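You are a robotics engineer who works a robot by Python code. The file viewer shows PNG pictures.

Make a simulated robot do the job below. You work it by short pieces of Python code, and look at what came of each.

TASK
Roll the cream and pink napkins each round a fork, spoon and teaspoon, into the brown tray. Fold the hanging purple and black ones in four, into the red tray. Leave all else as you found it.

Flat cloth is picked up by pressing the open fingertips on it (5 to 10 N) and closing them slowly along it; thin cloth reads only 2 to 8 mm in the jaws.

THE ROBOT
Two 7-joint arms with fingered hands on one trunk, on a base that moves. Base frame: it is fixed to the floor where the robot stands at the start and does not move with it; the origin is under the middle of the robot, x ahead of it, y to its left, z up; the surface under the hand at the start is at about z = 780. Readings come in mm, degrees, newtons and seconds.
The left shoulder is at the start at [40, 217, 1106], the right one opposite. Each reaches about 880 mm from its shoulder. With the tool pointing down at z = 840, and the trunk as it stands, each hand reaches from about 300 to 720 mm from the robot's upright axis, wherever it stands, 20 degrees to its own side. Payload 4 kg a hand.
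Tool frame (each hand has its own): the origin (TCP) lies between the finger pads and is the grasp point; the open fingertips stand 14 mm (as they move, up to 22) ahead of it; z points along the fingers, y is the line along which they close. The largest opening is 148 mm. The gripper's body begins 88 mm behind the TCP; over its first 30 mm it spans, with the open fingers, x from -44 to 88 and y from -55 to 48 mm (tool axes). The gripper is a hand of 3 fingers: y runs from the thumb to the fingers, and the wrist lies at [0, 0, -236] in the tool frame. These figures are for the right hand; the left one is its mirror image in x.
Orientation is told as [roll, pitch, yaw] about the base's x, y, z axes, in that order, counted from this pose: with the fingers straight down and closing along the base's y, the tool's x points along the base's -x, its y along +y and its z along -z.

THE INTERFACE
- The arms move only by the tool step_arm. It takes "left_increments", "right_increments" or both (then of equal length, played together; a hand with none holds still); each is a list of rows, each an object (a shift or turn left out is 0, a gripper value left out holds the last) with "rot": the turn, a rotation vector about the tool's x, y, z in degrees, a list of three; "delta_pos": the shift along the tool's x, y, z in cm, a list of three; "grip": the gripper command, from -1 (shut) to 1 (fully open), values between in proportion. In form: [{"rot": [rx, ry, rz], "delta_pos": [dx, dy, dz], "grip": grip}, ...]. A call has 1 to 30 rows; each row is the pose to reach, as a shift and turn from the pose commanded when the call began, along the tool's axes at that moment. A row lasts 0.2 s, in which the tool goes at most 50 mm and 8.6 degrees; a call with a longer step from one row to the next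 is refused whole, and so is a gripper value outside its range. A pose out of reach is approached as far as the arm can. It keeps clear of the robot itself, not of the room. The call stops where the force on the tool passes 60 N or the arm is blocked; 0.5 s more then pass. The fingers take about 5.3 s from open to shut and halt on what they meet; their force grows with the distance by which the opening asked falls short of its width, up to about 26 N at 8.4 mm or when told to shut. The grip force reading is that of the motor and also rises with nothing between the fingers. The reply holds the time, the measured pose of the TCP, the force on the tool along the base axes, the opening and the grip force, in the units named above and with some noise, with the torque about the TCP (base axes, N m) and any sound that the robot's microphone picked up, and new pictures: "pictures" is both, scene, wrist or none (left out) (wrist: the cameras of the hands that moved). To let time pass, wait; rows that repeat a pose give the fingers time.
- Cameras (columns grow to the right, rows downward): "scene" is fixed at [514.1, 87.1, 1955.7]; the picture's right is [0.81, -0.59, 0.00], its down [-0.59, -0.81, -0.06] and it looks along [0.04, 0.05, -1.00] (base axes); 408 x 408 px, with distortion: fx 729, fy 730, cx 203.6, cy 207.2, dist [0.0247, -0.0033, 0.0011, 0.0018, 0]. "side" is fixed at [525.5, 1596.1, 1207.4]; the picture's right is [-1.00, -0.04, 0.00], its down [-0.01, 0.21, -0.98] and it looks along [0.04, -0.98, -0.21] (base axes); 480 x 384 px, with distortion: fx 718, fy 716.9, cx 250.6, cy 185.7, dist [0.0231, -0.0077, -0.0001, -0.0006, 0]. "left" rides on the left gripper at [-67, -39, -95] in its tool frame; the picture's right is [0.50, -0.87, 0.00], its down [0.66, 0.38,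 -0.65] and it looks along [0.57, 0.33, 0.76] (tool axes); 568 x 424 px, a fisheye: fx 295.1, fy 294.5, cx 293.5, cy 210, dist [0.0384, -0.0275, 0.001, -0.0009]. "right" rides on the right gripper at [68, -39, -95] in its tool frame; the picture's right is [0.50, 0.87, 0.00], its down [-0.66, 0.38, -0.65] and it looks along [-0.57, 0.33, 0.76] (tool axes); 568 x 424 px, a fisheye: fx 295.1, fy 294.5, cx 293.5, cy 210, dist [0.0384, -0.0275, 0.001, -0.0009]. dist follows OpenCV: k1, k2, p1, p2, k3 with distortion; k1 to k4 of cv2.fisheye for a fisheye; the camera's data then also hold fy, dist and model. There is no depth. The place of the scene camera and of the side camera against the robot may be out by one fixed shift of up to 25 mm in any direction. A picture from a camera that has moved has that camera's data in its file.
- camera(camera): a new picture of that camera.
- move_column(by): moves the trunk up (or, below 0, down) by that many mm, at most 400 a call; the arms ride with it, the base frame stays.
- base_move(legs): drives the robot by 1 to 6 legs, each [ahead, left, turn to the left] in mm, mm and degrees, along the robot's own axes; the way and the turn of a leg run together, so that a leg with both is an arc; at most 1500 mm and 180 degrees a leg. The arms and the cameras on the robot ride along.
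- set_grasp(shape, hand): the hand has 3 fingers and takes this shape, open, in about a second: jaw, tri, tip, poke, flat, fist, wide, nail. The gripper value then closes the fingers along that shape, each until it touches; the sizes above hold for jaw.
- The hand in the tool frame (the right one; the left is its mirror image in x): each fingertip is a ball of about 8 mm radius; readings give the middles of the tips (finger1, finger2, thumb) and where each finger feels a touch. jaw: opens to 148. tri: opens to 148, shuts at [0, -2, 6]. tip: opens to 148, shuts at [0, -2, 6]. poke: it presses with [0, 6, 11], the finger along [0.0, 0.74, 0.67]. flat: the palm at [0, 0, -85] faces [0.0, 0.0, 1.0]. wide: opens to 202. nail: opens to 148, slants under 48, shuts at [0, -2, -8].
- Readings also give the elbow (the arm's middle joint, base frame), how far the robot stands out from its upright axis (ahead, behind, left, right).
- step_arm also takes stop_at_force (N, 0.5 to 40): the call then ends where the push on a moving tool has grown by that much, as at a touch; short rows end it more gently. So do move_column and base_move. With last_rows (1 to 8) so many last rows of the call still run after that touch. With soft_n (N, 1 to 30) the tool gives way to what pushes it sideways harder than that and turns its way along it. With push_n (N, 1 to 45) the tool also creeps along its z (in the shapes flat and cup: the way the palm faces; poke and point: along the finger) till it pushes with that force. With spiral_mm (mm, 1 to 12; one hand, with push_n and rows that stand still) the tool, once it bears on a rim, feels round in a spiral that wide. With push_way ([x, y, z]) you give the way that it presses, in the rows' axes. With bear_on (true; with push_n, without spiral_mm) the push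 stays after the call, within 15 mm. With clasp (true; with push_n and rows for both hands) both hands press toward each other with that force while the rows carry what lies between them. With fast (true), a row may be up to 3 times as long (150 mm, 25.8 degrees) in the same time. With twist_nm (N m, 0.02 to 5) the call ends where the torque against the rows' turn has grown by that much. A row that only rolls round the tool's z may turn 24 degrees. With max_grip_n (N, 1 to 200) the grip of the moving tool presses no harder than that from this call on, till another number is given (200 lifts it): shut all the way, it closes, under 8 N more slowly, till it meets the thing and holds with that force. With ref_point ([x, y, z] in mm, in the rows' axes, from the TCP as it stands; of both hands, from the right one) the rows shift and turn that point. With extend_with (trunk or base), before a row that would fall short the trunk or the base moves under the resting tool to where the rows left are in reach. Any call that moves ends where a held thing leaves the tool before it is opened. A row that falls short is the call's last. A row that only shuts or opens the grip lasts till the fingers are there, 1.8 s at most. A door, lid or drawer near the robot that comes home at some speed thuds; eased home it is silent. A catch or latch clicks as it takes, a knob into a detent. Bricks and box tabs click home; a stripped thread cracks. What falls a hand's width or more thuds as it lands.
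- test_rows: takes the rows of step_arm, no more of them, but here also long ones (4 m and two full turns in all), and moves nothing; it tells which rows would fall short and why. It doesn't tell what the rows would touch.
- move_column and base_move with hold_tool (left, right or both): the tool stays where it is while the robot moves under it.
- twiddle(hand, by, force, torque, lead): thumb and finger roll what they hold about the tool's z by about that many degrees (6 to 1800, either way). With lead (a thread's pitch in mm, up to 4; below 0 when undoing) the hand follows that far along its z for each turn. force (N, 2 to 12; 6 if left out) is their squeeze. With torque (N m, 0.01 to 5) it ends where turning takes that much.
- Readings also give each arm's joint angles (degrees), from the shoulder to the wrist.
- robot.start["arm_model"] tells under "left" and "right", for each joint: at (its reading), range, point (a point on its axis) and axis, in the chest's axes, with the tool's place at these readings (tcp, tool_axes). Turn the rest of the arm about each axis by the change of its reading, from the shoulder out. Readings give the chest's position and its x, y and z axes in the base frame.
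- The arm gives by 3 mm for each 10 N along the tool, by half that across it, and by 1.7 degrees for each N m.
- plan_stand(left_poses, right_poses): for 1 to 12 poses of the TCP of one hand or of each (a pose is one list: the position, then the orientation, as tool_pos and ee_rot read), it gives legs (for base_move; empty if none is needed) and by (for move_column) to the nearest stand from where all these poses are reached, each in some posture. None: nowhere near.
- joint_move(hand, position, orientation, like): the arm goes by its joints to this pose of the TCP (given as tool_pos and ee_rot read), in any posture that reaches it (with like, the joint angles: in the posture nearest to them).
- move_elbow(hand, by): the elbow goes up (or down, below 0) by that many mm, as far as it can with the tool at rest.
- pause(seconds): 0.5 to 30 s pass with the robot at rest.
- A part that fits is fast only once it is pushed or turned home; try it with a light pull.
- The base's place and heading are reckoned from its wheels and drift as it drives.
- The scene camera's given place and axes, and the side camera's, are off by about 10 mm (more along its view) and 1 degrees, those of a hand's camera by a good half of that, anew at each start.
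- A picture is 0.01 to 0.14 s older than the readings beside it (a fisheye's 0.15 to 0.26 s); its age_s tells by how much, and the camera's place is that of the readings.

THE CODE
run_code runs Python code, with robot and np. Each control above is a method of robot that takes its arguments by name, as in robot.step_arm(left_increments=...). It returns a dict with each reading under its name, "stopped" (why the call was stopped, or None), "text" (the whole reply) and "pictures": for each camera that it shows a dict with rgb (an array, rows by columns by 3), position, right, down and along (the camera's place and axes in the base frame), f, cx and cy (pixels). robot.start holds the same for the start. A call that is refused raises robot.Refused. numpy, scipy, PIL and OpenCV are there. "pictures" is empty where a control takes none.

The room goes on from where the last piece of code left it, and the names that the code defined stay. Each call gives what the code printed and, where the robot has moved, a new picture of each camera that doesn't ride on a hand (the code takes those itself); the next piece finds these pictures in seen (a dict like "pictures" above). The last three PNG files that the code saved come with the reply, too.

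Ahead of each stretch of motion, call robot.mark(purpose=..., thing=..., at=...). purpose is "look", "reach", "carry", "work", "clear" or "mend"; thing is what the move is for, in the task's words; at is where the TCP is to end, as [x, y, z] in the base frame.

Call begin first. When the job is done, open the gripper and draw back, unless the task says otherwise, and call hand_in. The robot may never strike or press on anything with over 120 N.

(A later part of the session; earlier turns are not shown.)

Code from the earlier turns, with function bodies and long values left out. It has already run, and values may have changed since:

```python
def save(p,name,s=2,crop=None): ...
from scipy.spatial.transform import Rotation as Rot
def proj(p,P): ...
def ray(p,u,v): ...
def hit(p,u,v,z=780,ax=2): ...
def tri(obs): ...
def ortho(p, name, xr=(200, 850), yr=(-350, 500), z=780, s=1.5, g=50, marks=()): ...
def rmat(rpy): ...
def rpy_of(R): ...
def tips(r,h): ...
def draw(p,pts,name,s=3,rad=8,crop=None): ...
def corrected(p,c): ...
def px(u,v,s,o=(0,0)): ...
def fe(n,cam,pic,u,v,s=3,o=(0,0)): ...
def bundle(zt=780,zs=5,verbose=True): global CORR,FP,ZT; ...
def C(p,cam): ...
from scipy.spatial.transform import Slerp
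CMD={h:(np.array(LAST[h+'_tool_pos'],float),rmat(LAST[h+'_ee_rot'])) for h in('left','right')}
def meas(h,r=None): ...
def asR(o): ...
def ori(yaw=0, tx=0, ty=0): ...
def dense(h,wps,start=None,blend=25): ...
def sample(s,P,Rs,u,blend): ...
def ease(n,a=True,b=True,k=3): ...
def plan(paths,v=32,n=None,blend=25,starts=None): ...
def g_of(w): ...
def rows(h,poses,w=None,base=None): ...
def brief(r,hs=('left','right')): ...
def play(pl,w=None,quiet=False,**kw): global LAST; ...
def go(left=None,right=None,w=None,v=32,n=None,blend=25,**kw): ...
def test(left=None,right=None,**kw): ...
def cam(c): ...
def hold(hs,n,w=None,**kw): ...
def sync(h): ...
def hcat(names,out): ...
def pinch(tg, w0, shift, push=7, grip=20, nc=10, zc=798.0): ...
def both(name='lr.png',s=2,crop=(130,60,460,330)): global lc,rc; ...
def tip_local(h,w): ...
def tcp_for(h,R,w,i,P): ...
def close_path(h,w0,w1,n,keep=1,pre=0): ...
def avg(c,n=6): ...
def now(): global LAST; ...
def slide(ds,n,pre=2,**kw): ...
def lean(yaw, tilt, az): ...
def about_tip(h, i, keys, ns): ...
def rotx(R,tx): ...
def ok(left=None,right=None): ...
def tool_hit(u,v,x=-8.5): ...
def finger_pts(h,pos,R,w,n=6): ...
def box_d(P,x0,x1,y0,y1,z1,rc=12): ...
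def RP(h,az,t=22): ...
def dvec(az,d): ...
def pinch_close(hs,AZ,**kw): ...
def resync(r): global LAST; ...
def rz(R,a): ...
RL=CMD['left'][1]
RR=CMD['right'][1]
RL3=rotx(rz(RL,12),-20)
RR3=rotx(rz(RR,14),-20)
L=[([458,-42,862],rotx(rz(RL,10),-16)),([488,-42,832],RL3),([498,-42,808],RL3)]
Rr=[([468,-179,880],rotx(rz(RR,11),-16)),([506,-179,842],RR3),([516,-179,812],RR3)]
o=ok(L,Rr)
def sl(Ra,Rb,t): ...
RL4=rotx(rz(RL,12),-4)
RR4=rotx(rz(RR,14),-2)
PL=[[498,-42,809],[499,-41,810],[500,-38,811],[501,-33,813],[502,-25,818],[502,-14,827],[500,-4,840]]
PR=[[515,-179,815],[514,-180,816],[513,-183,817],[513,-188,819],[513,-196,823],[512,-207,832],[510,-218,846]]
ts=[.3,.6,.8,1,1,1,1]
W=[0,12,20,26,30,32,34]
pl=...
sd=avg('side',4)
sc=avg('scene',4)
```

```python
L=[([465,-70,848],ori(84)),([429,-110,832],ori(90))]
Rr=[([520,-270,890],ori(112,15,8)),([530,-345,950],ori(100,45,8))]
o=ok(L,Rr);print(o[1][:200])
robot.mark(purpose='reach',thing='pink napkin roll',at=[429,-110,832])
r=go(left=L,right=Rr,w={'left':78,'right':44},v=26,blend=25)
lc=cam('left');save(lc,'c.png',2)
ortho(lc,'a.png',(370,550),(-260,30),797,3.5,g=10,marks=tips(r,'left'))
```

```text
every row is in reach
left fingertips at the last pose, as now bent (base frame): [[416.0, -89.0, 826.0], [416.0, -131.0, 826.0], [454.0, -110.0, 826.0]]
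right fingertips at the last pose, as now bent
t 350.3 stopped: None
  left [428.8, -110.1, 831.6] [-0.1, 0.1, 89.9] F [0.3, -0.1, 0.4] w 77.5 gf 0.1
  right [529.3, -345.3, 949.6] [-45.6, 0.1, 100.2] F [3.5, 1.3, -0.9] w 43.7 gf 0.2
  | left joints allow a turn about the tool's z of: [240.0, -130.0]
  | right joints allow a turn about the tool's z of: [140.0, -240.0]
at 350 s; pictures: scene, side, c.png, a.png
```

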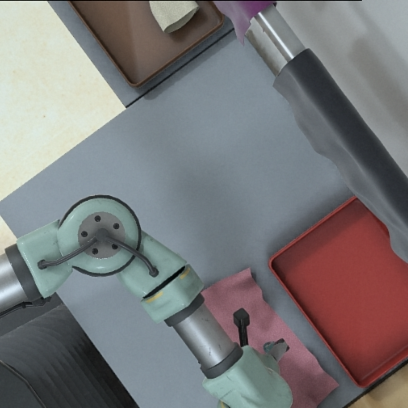

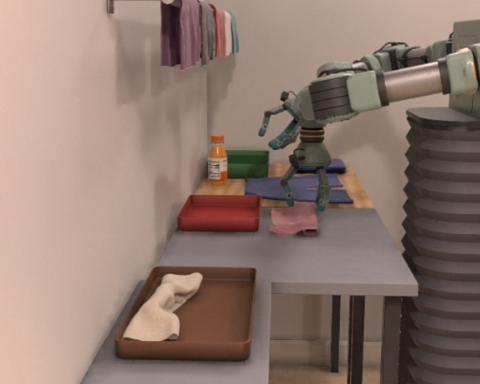

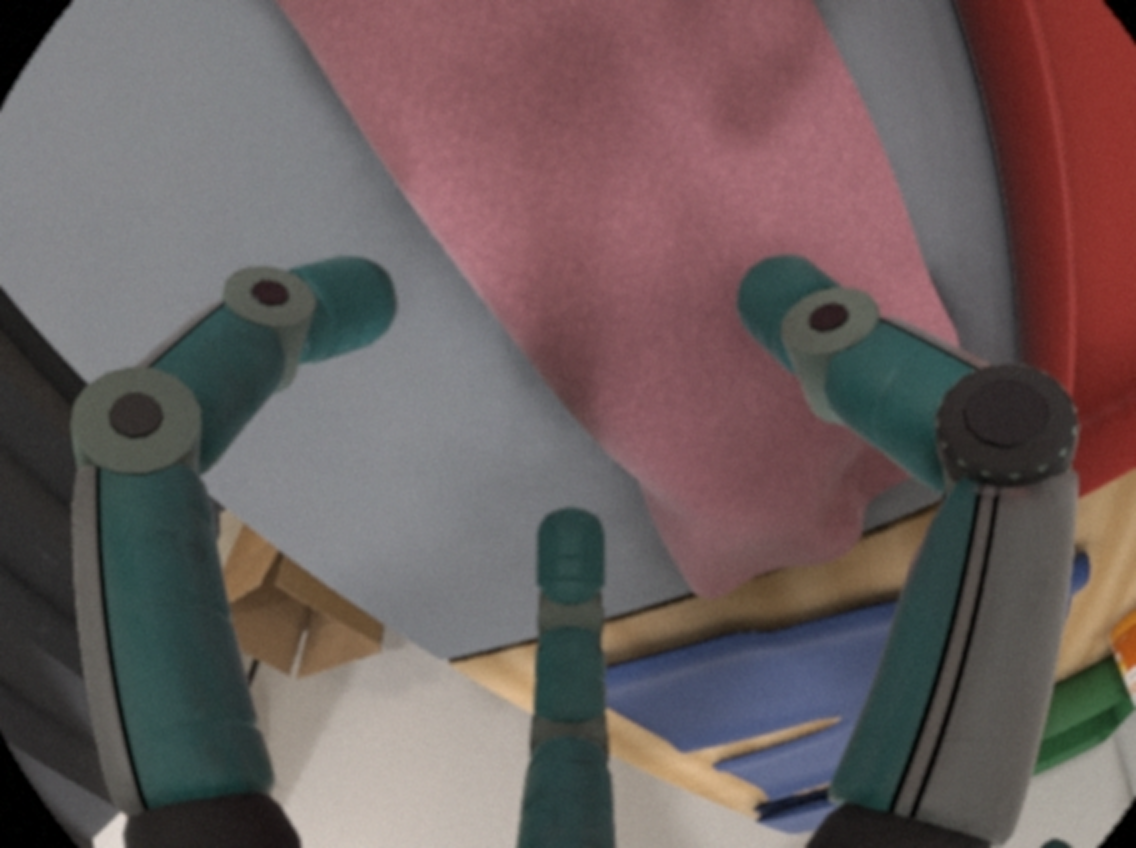

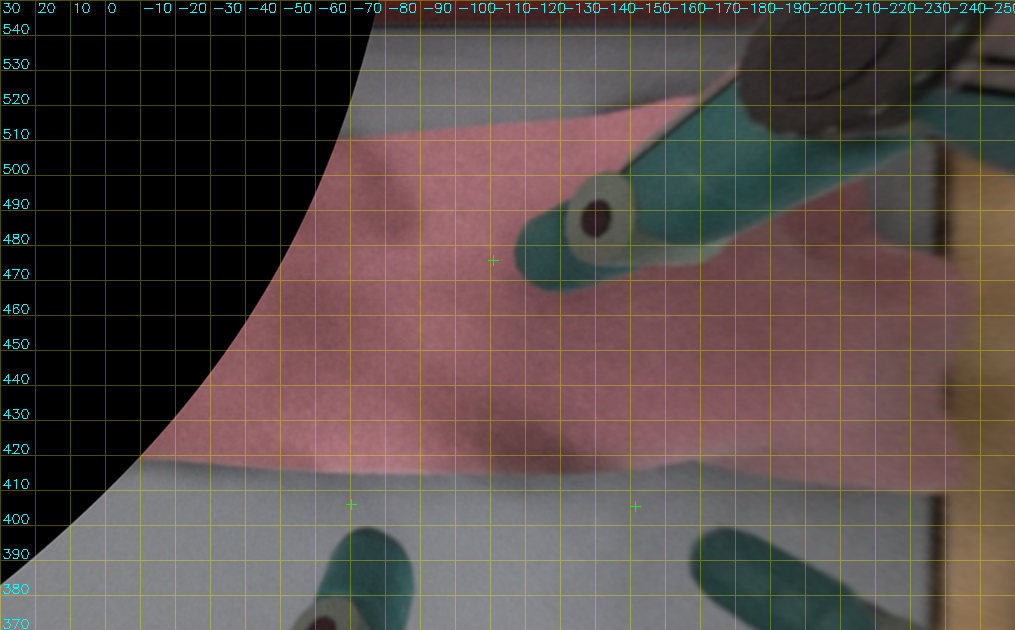

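```python
print(meas('left')[0], CMD['left'][0])
robot.mark(purpose='reach',thing='pink napkin roll',at=[436,-110,799])
R=ori(90)
zs=[824,812,803,799,799,799,799,799,799,799,799,799,799]
xs=[429,429,429,429,429.5,430.5,431.5,432.5,433.5,434.5,435.5,436,436]
W=[78,78,78,78,72,65,58,51,44,37,31,28,28]
r=play({'left':[(np.array([x,-110,z],float),R) for x,z in zip(xs,zs)]},{'left':W},max_grip_n=12)
print(r['left_fingertips'])
lc=cam('left');save(lc,'c.png',2)
sd=avg('side',4);save(sd,'b.png',8,(230,150,380,260))
```

```text
[ 428.8 -110.1  831.6] [ 429. -110.  832.]
t 354.3 stopped: None
  left [435.8, -110.0, 799.0] [-0.1, 0.2, 90.0] F [-0.6, 0.1, 1.7] w 21.8 gf 0.5
  | left joints allow a turn about the tool's z of: [240.0, -130.0]
[[-13.8, 9.1, 4.9], [12.2, 9.7, 4.4], [0.4, -17.9, 4.9]]
at 355 s; pictures: scene, side, c.png, b.png
```

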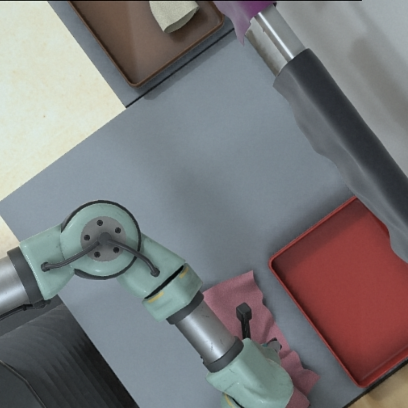

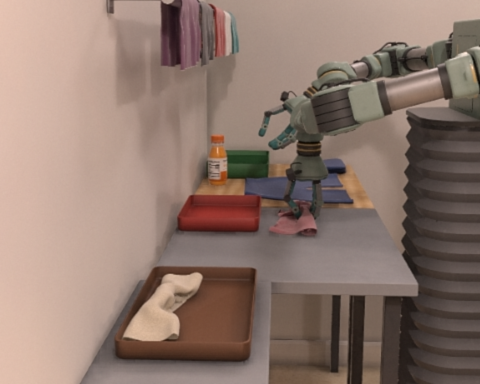

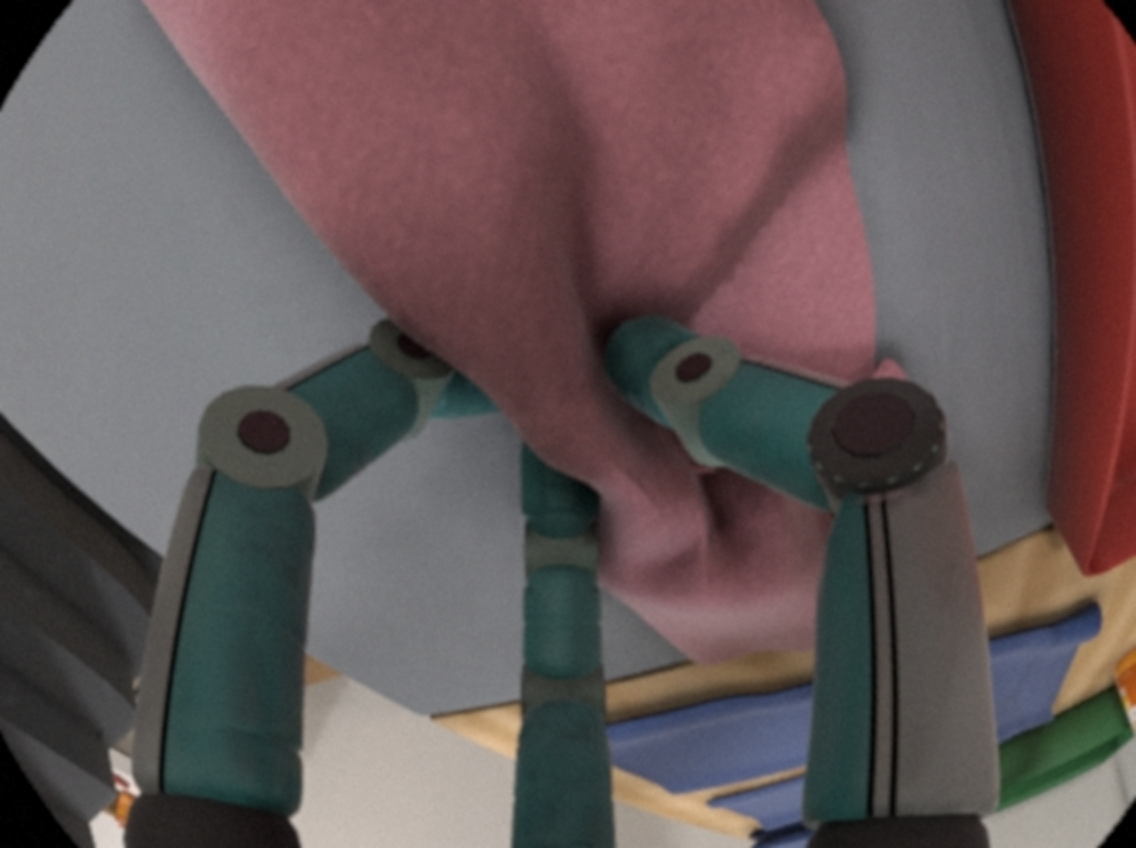

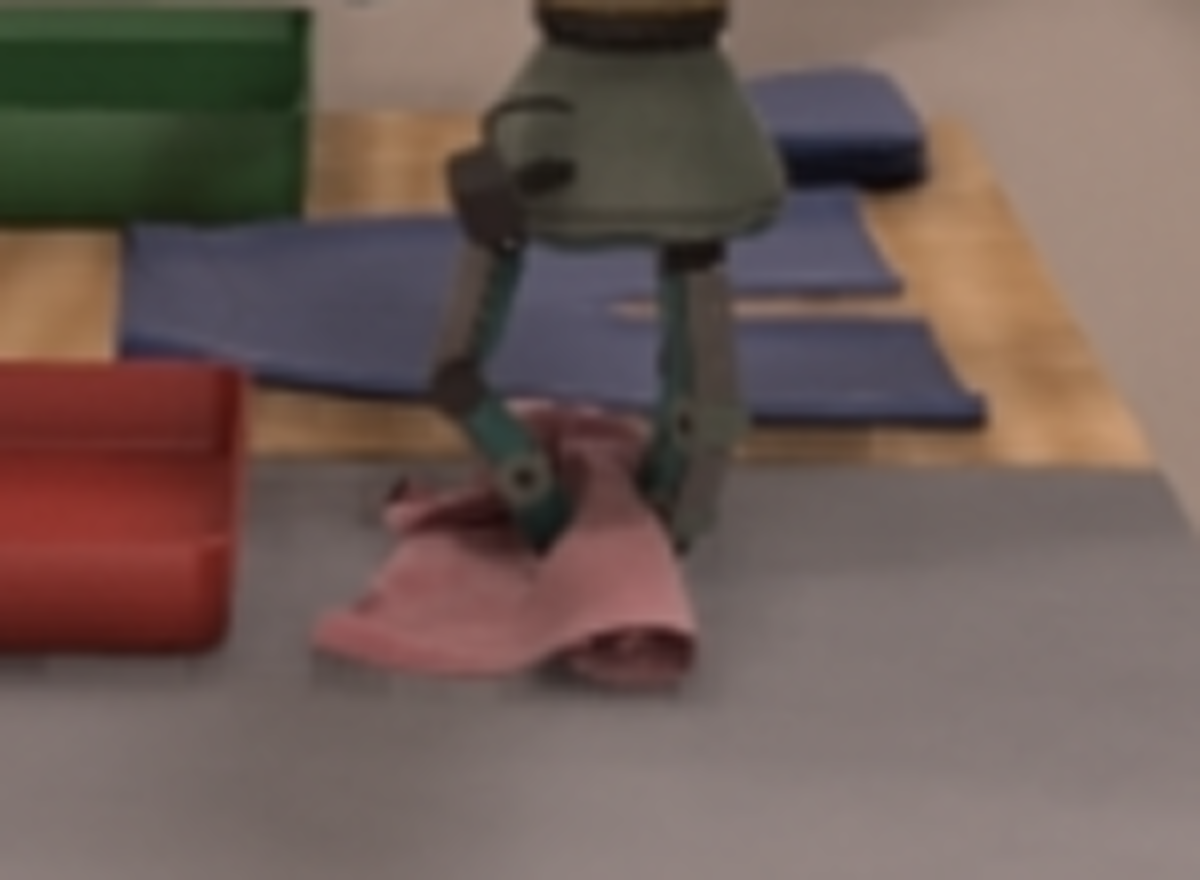

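```python
r=hold(['left'],4,w={'left':[20,12,4,0]},max_grip_n=12)
print(r['left_fingertips'])
robot.mark(purpose='carry',thing='pink napkin roll',at=[436,-110,832])
r=go(left=[([436,-110,832],ori(90))],n=6,max_grip_n=20)
print(r['left_fingertips'],r['left_wrist_torque'])
lc=cam('left');save(lc,'c.png',2)
sd=avg('side',4);save(sd,'b.png',8,(230,150,380,260))
```

```text
t 355.8 stopped: None
  left [436.0, -110.2, 799.1] [-0.2, 0.2, 90.0] F [0.5, -0.1, 2.0] w 16.6 gf 12.0
  | left joints allow a turn about the tool's z of: [240.0, -130.0]
[[-8.4, 7.0, 3.7], [7.2, 7.4, 2.5], [-0.4, -16.1, 5.5]]
t 357.8 stopped: None
  left [436.0, -110.4, 831.8] [-0.1, 0.1, 90.0] F [0.3, -0.1, -1.6] w 14.8 gf 20.0
  | left_touch: [-, -, [0.5, -5.6, 2.8]]
  | left joints allow a turn about the tool's z of: [240.0, -130.0]
[[-7.8, 4.9, 3.3], [6.6, 4.6, 1.9], [0.3, -11.6, 5.6]] [0.03, 0.05, 0.0]
at 360 s; pictures: scene, side, c.png, b.png
```

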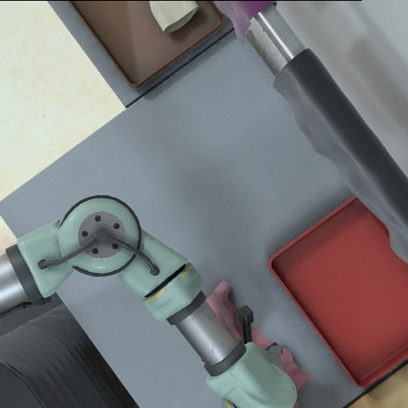

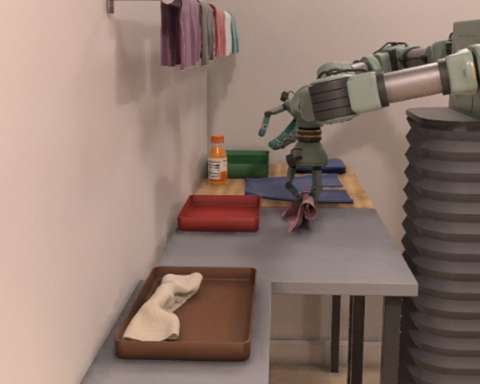

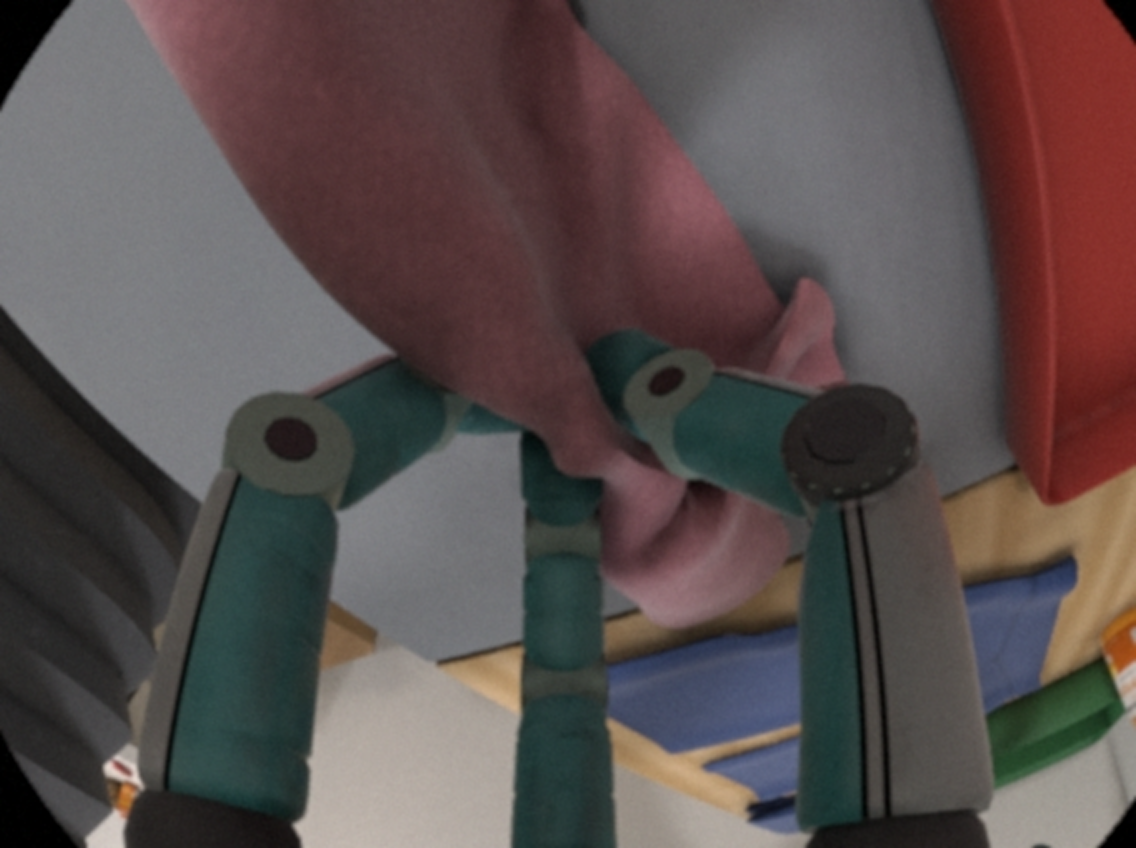

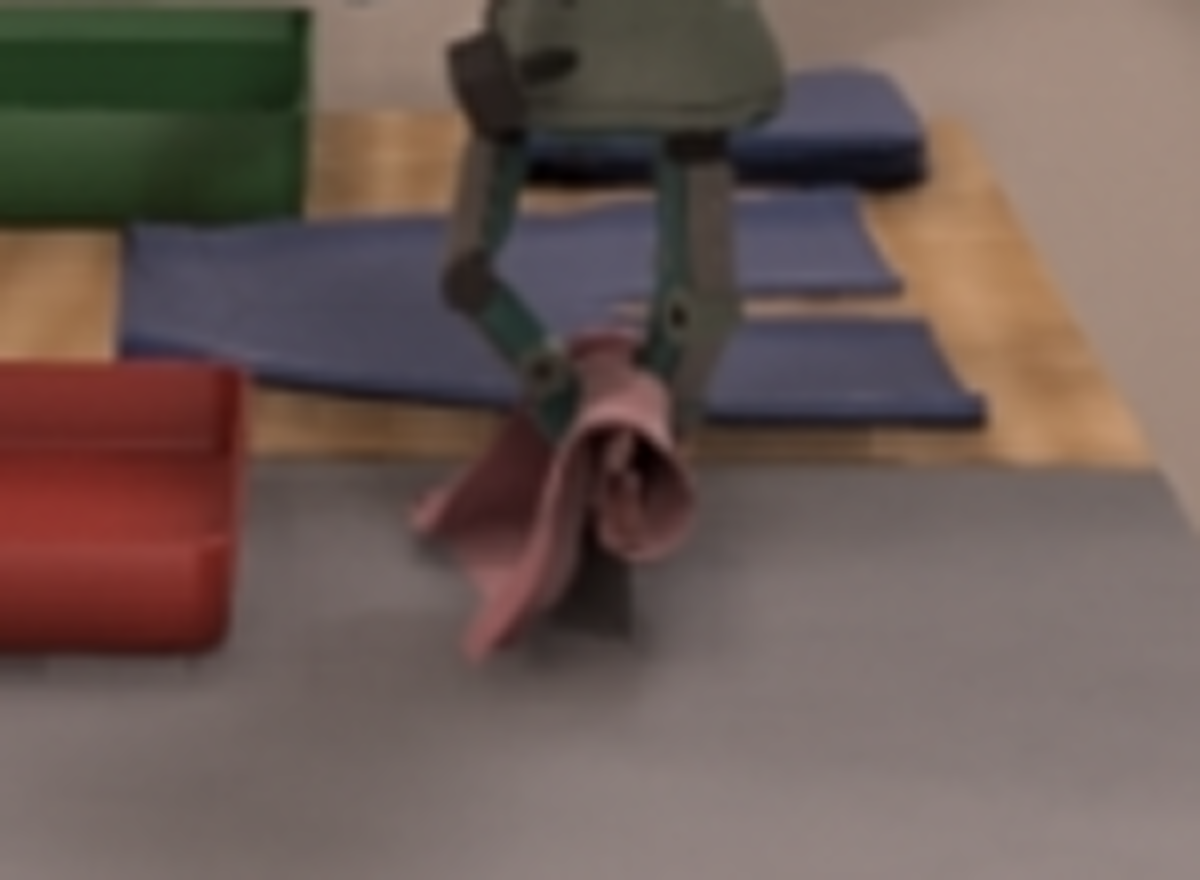

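```python
print('left end top',hit(sd,*px(620,415,8,(230,150)),22,1).round(0),'left end bottom',hit(sd,*px(640,560,8,(230,150)),22,1).round(0))
rc=avg('right',3);save(rc,'a.png',2)
lc=avg('left',3);save(lc,'c.png',4,(250,180,450,340))
for z in (790,800,810,820): print(z,hit(lc,680/2,625/2,z).round(0),hit(lc,785/2,545/2,z).round(0))
F=[robot.camera(camera='left') for _ in range(5)]
print([ (f.get('left_ft_force'),f.get('left_wrist_torque')) for f in F])
```

```text
left end top [443.  22. 859.] left end bottom [436.  22. 817.]
790 [ 397. -271.  790.] [ 455. -238.  790.]
800 [ 403. -254.  800.] [ 457. -223.  800.]
810 [ 409. -237.  810.] [ 459. -209.  810.]
820 [ 415. -219.  820.] [ 460. -194.  820.]
[(None, None), (None, None), (None, None), (None, None), (None, None)]
at 367 s; pictures: a.png, c.png
```

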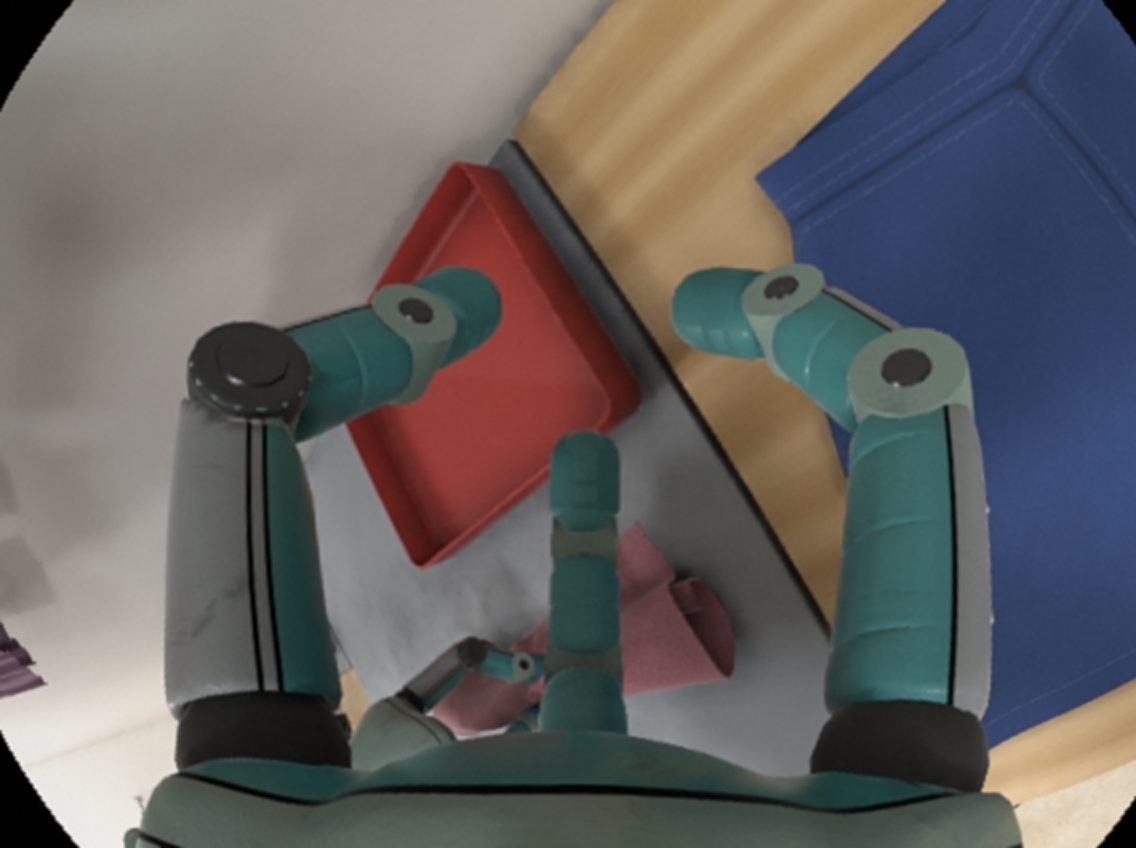

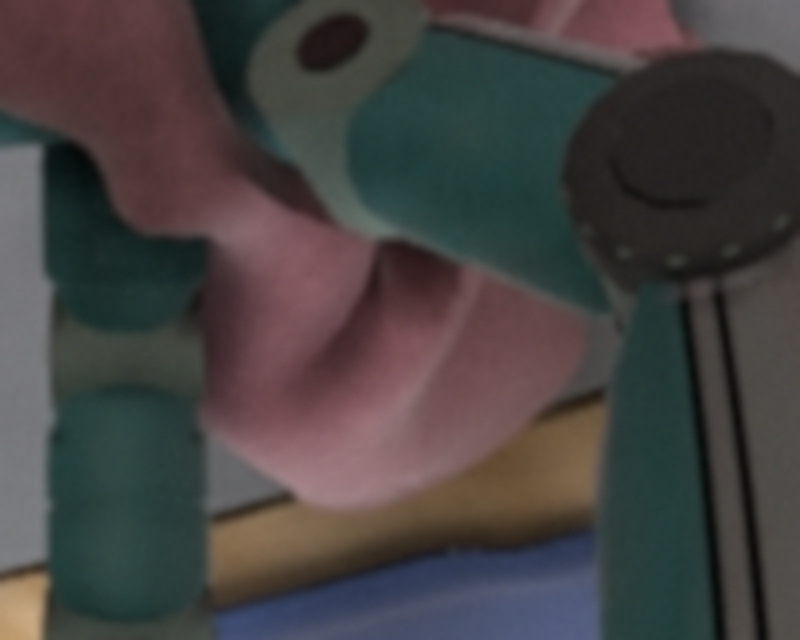

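```python
robot.mark(purpose='carry',thing='pink napkin roll',at=[438,-70,866])
r=go(left=[([436,-104,852],ori(90,0,-7)),([438,-70,866],ori(90,0,-10))],v=14,blend=15)
print(r['left_fingertips'],r['left_wrist_torque'])
rc=avg('right',3);save(rc,'a.png',3,(180,200,420,424))
lc=cam('left');save(lc,'c.png',2)
sd=avg('side',4);save(sd,'b.png',8,(230,150,380,260))
```

```text
t 369.1 stopped: None
  left [437.4, -70.9, 866.0] [0.2, 10.0, 90.0] F [0.5, -0.3, -0.9] w 14.8 gf 19.7
  | left_touch: [-, -, [0.1, -5.9, 1.8]]
  | left joints allow a turn about the tool's z of: [240.0, -130.0]
[[-7.8, 4.9, 3.3], [6.6, 4.6, 1.9], [0.3, -11.6, 5.6]] [0.09, 0.07, 0.01]
at 370 s; pictures: scene, side, a.png, c.png, b.png
```

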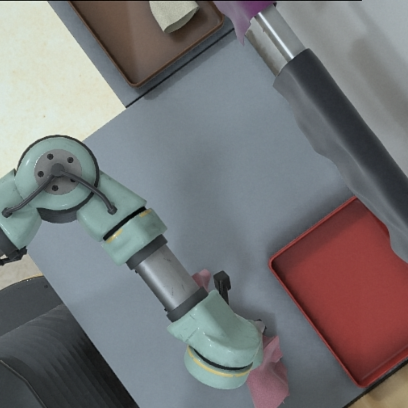

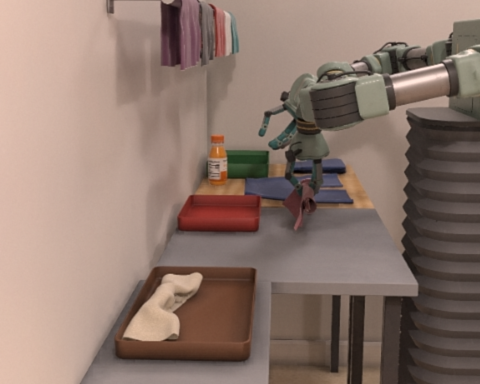

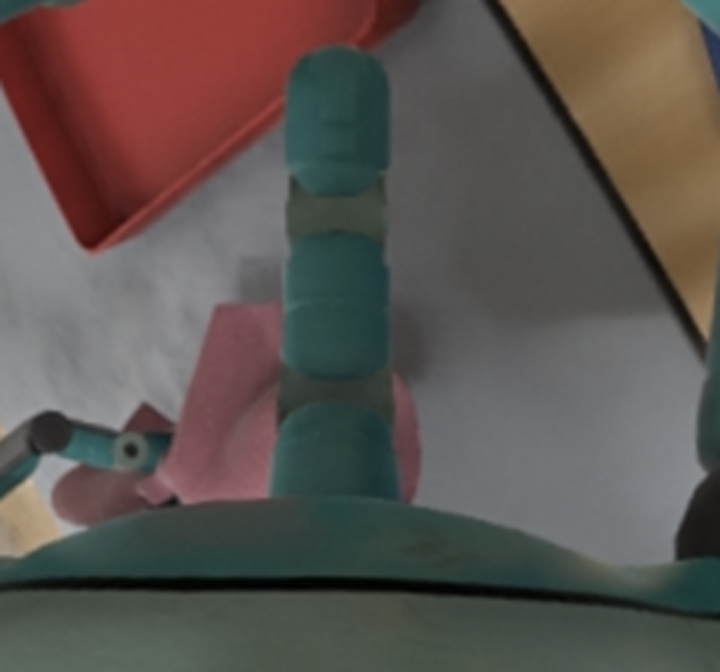

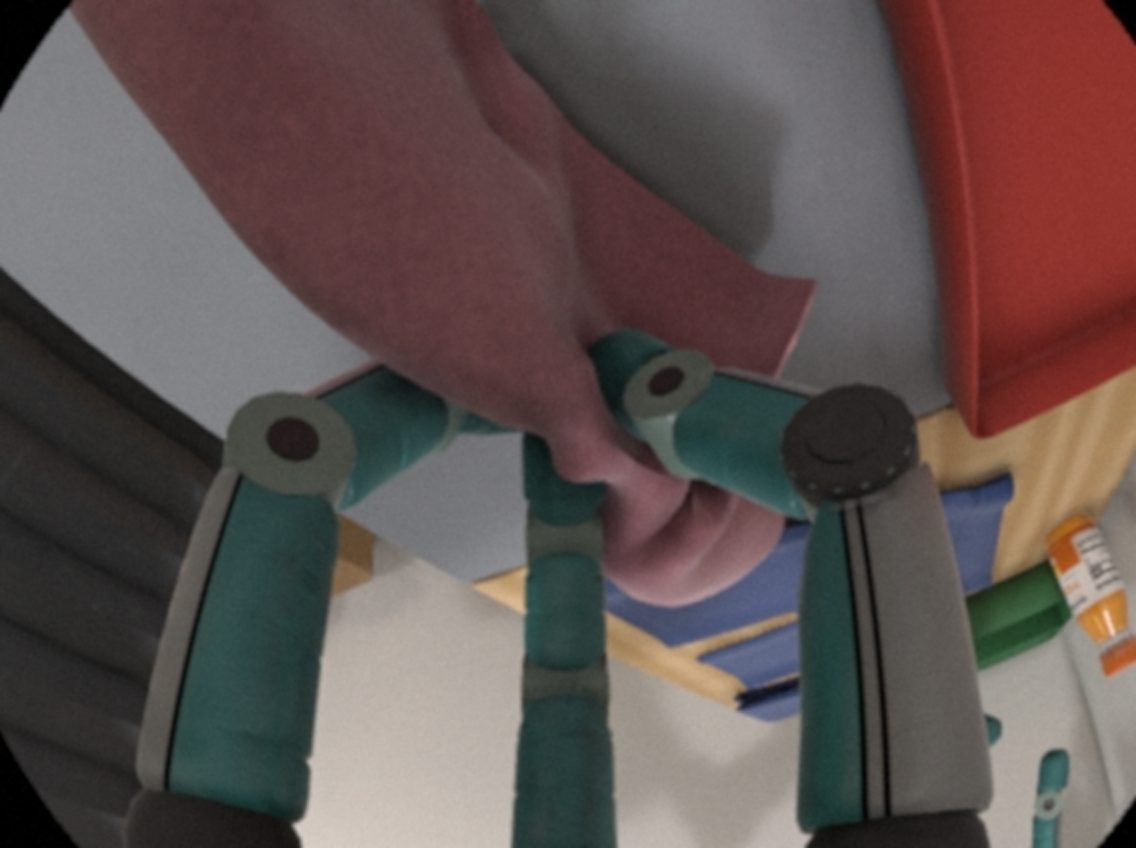

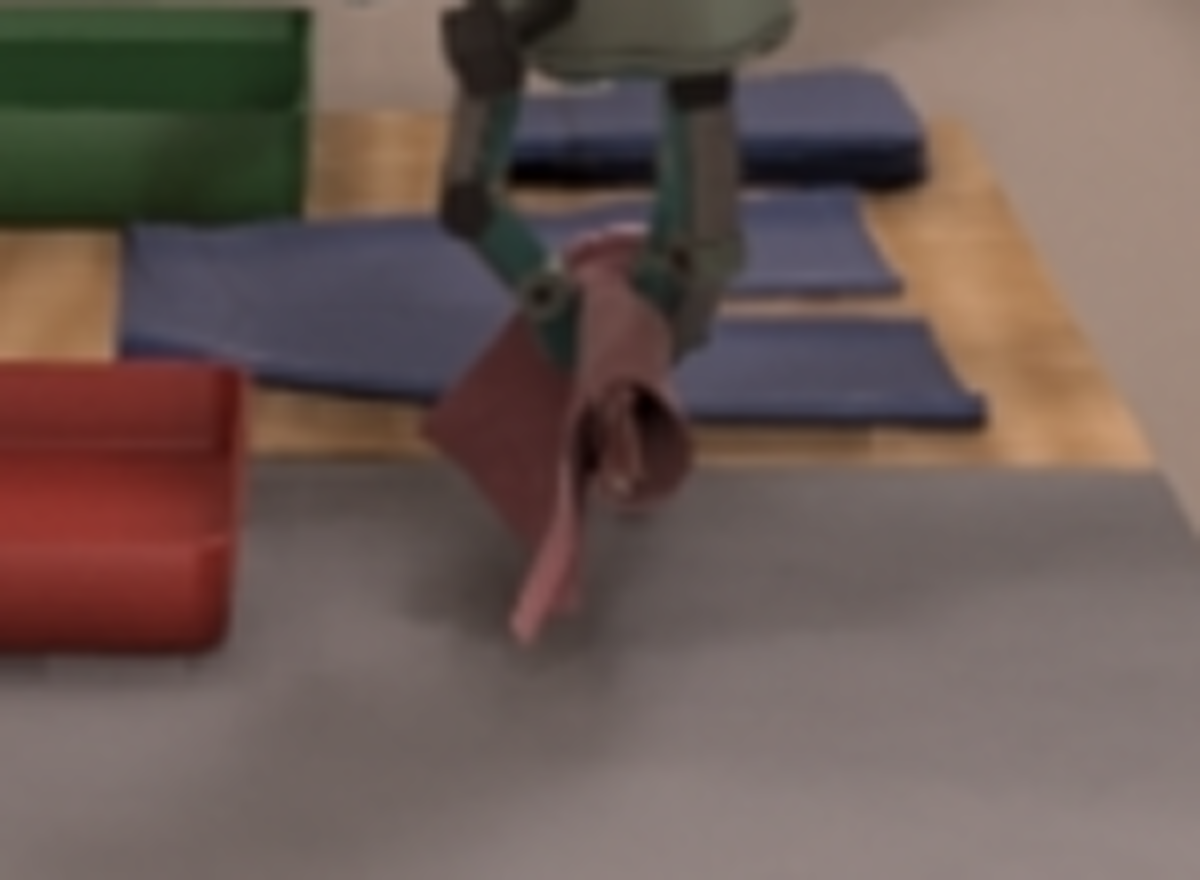

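```python
for x,z in[(520,838),(560,837),(585,825),(603,808)]:
    for tx in range(-15,45,3):
        o,t=ok(left=[([450,480,856],ori(90,0,-10)),([x,510,z],ori(90,tx,-8))])
        if o: print(x,z,'min tx',tx);break
path=[([446,300,868],ori(90,-4,-10)),([452,490,858],ori(90,-8,-10)),([478,510,840],ori(90,-10,-9)),([520,510,838],ori(90,-7,-9)),([556,510,837],ori(90,0,-9))]
o=ok(left=path);print(o[1][:200])
if o[0]:
    robot.mark(purpose='carry',thing='pink napkin roll',at=[556,510,837])
    r=go(left=path,w={'left':0},v=28,blend=30)
    lc=cam('left');save(lc,'a.png',2)
    sd=avg('side',3);save(sd,'c.png',6,(110,220,300,370))
```

```text
520 838 min tx -15
560 837 min tx -6
585 825 min tx 0
603 808 min tx 6
every row is in reach
left fingertips at the last pose, as now bent (base frame): [[551.0, 517.0, 830.0], [551.0, 502.0, 834.0], [568.0, 509.0, 830.0]]
t 376.5 stopped: None
  left [556.9, 509.6, 834.8] [0.0, 8.9, 89.7] F [-0.5, 0.5, 0.2] w 14.8 gf 19.9
  | left_touch: [-, -, [-0.2, -5.9, 2.3]]
  | left joints allow a turn about the tool's z of: [130.0, -210.0]
at 378 s; pictures: scene, side, a.png, c.png
```

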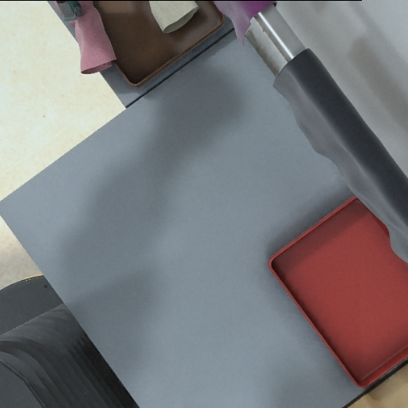

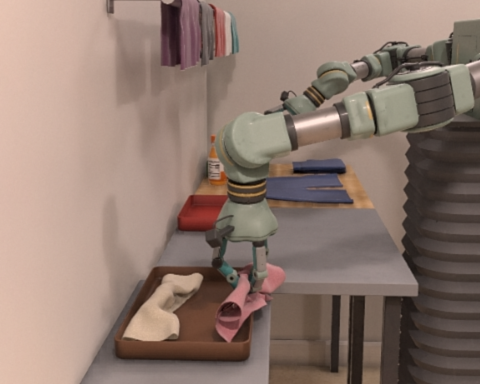

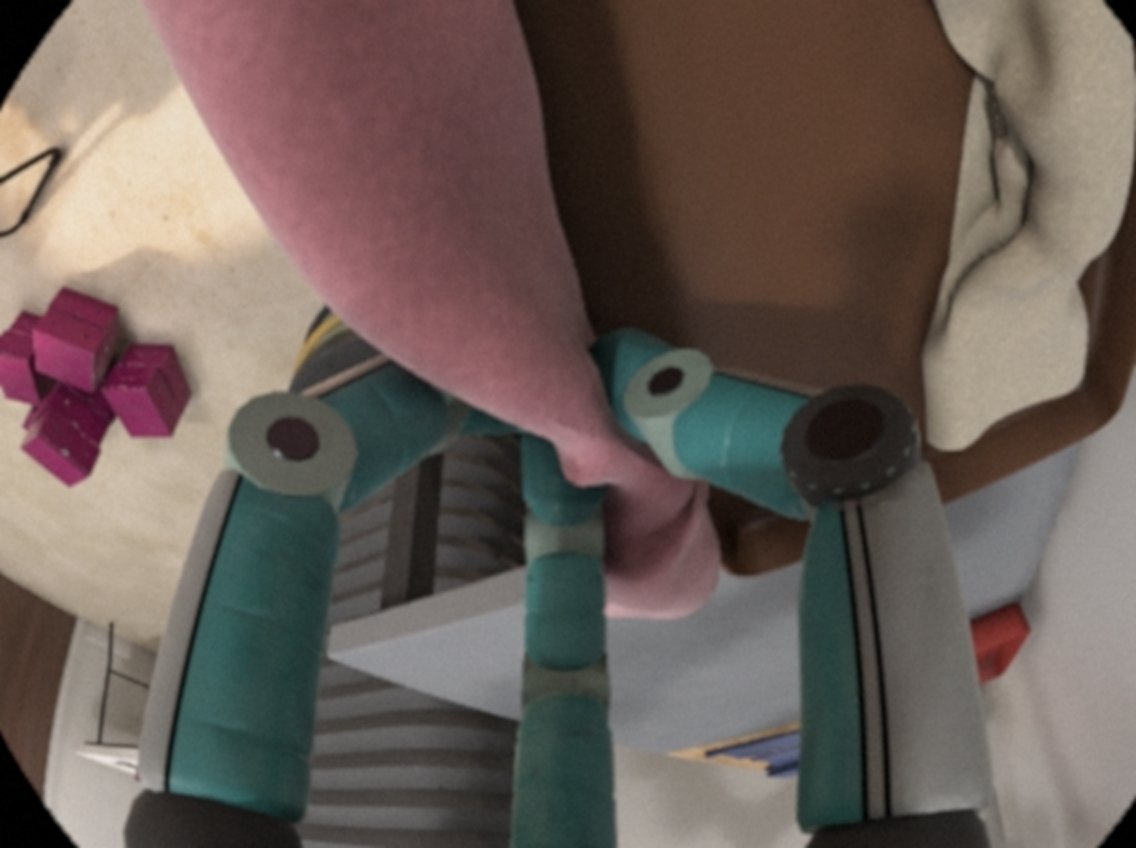

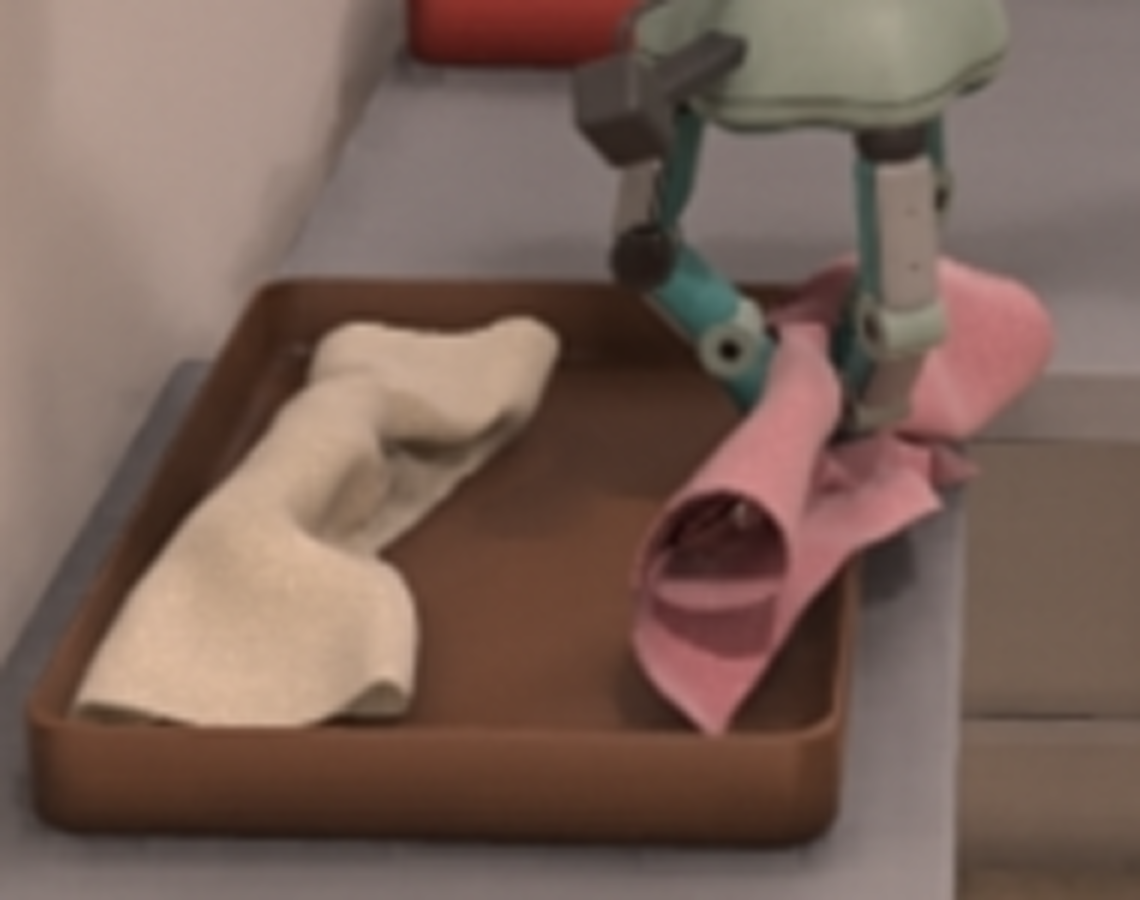

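```python
path=[([585,508,838],ori(94,4,-10)),([612,507,830],ori(96,10,-9))]
o=ok(left=path);print(o[1][:200])
if o[0]:
    robot.mark(purpose='carry',thing='pink napkin roll',at=[612,507,830])
    r=go(left=path,w={'left':0},v=14,blend=15)
    lc=cam('left');save(lc,'a.png',2)
    sd=avg('side',3);save(sd,'c.png',6,(110,220,300,370))
    sc=avg('scene',3);ortho(sc,'b.png',(500,780),(300,620),812,2.5)
```

```text
every row is in reach
left fingertips at the last pose, as now bent (base frame): [[608.0, 513.0, 823.0], [609.0, 499.0, 826.0], [625.0, 507.0, 825.0]]
t 379.6 stopped: None
  left [612.8, 506.8, 827.3] [-8.9, 10.0, 95.3] F [0.4, 0.1, -0.6] w 14.8 gf 19.9
  | left_touch: [-, -, [0.2, -6.5, 0.4]]
  | left joints allow a turn about the tool's z of: [140.0, -210.0]
at 380 s; pictures: scene, side, a.png, c.png, b.png
```

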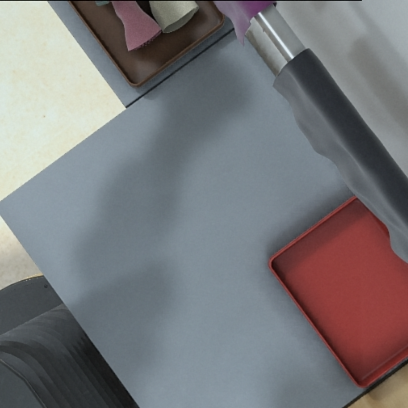

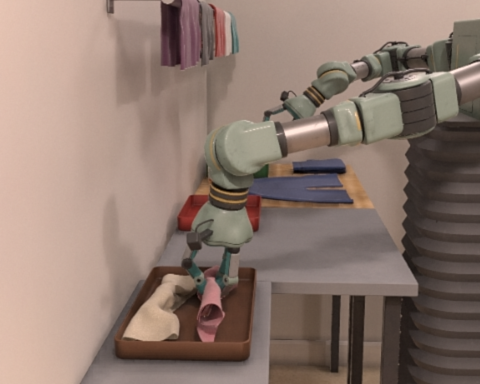

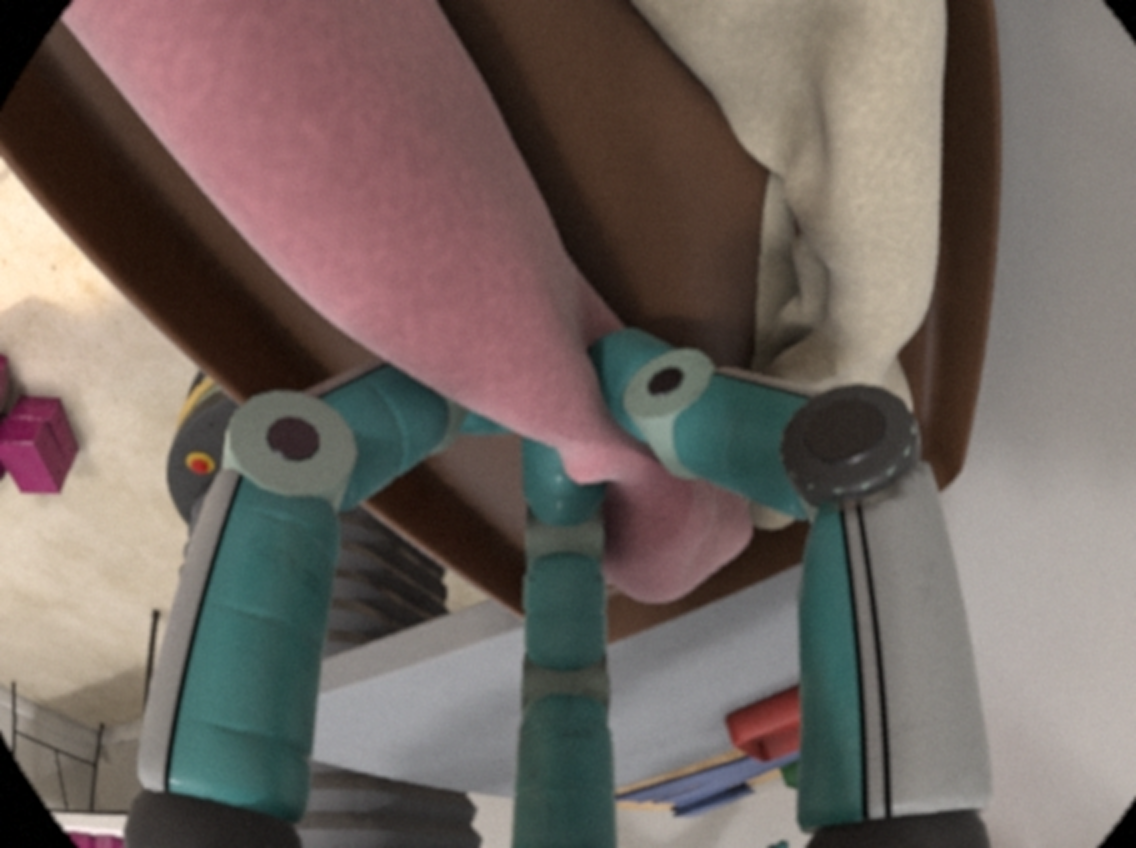

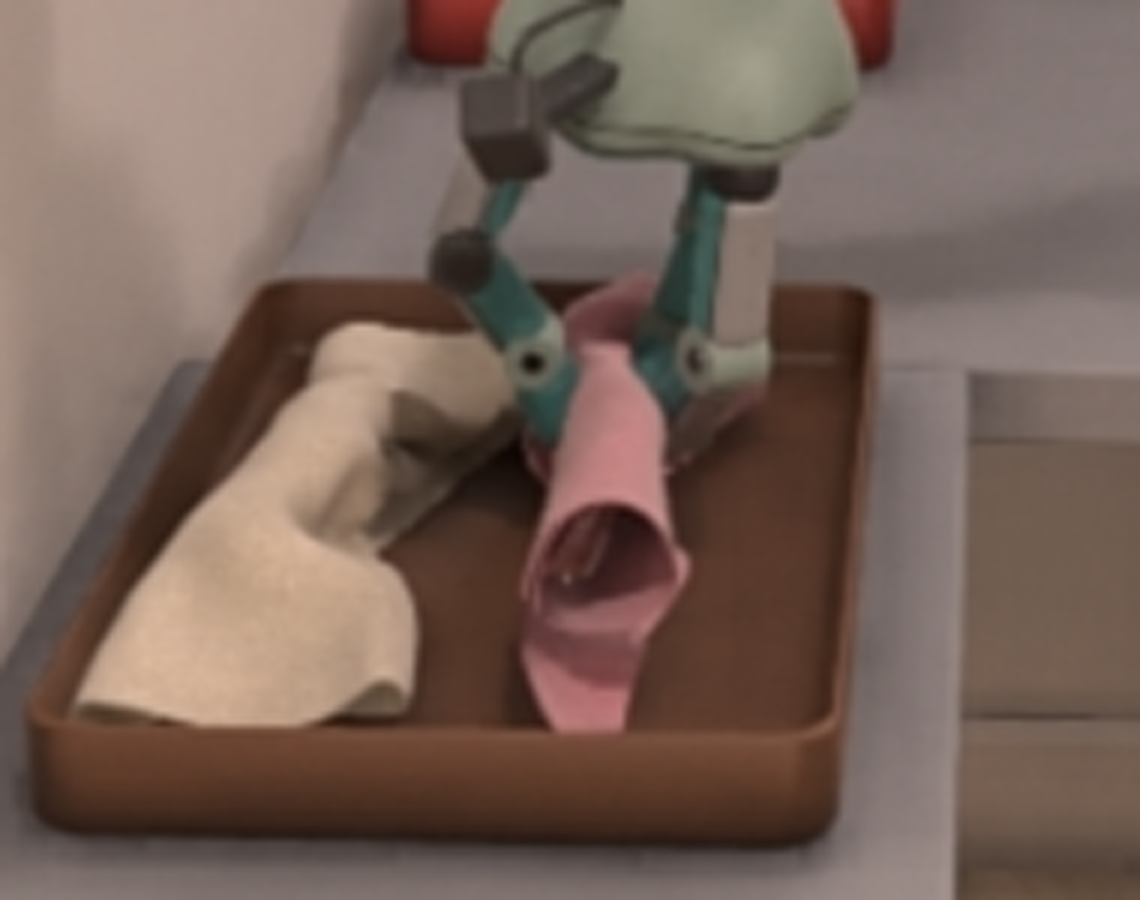

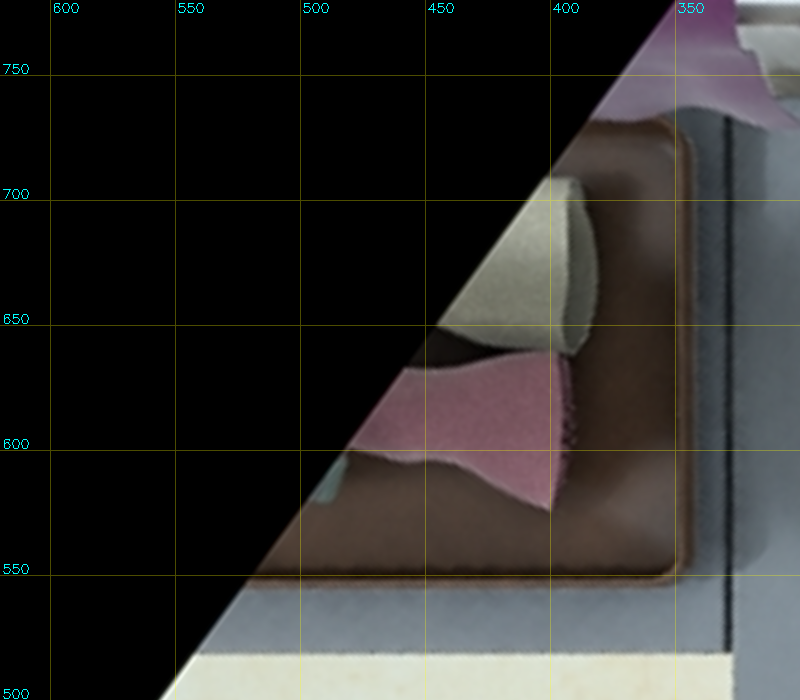

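```python
R=ori(92,9,-3)
robot.mark(purpose='carry',thing='pink napkin roll',at=[607,501,808])
r=go(left=[([608,503,820],ori(93,9,-6)),([607,501,808],R)],w={'left':0},n=5,blend=8,stop_at_force=6)
sd=avg('side',3);save(sd,'c.png',6,(110,220,300,370))
lc=cam('left');save(lc,'a.png',2)
```

```text
t 381.2 stopped: None
  left [607.6, 500.2, 808.2] [-8.8, 4.0, 91.8] F [0.0, 0.8, 4.1] w 14.8 gf 20.0
  | left_touch: [-, -, [0.1, -5.6, 1.3]]
  | left joints allow a turn about the tool's z of: [140.0, -200.0]
at 381 s; pictures: scene, side, c.png, a.png
```

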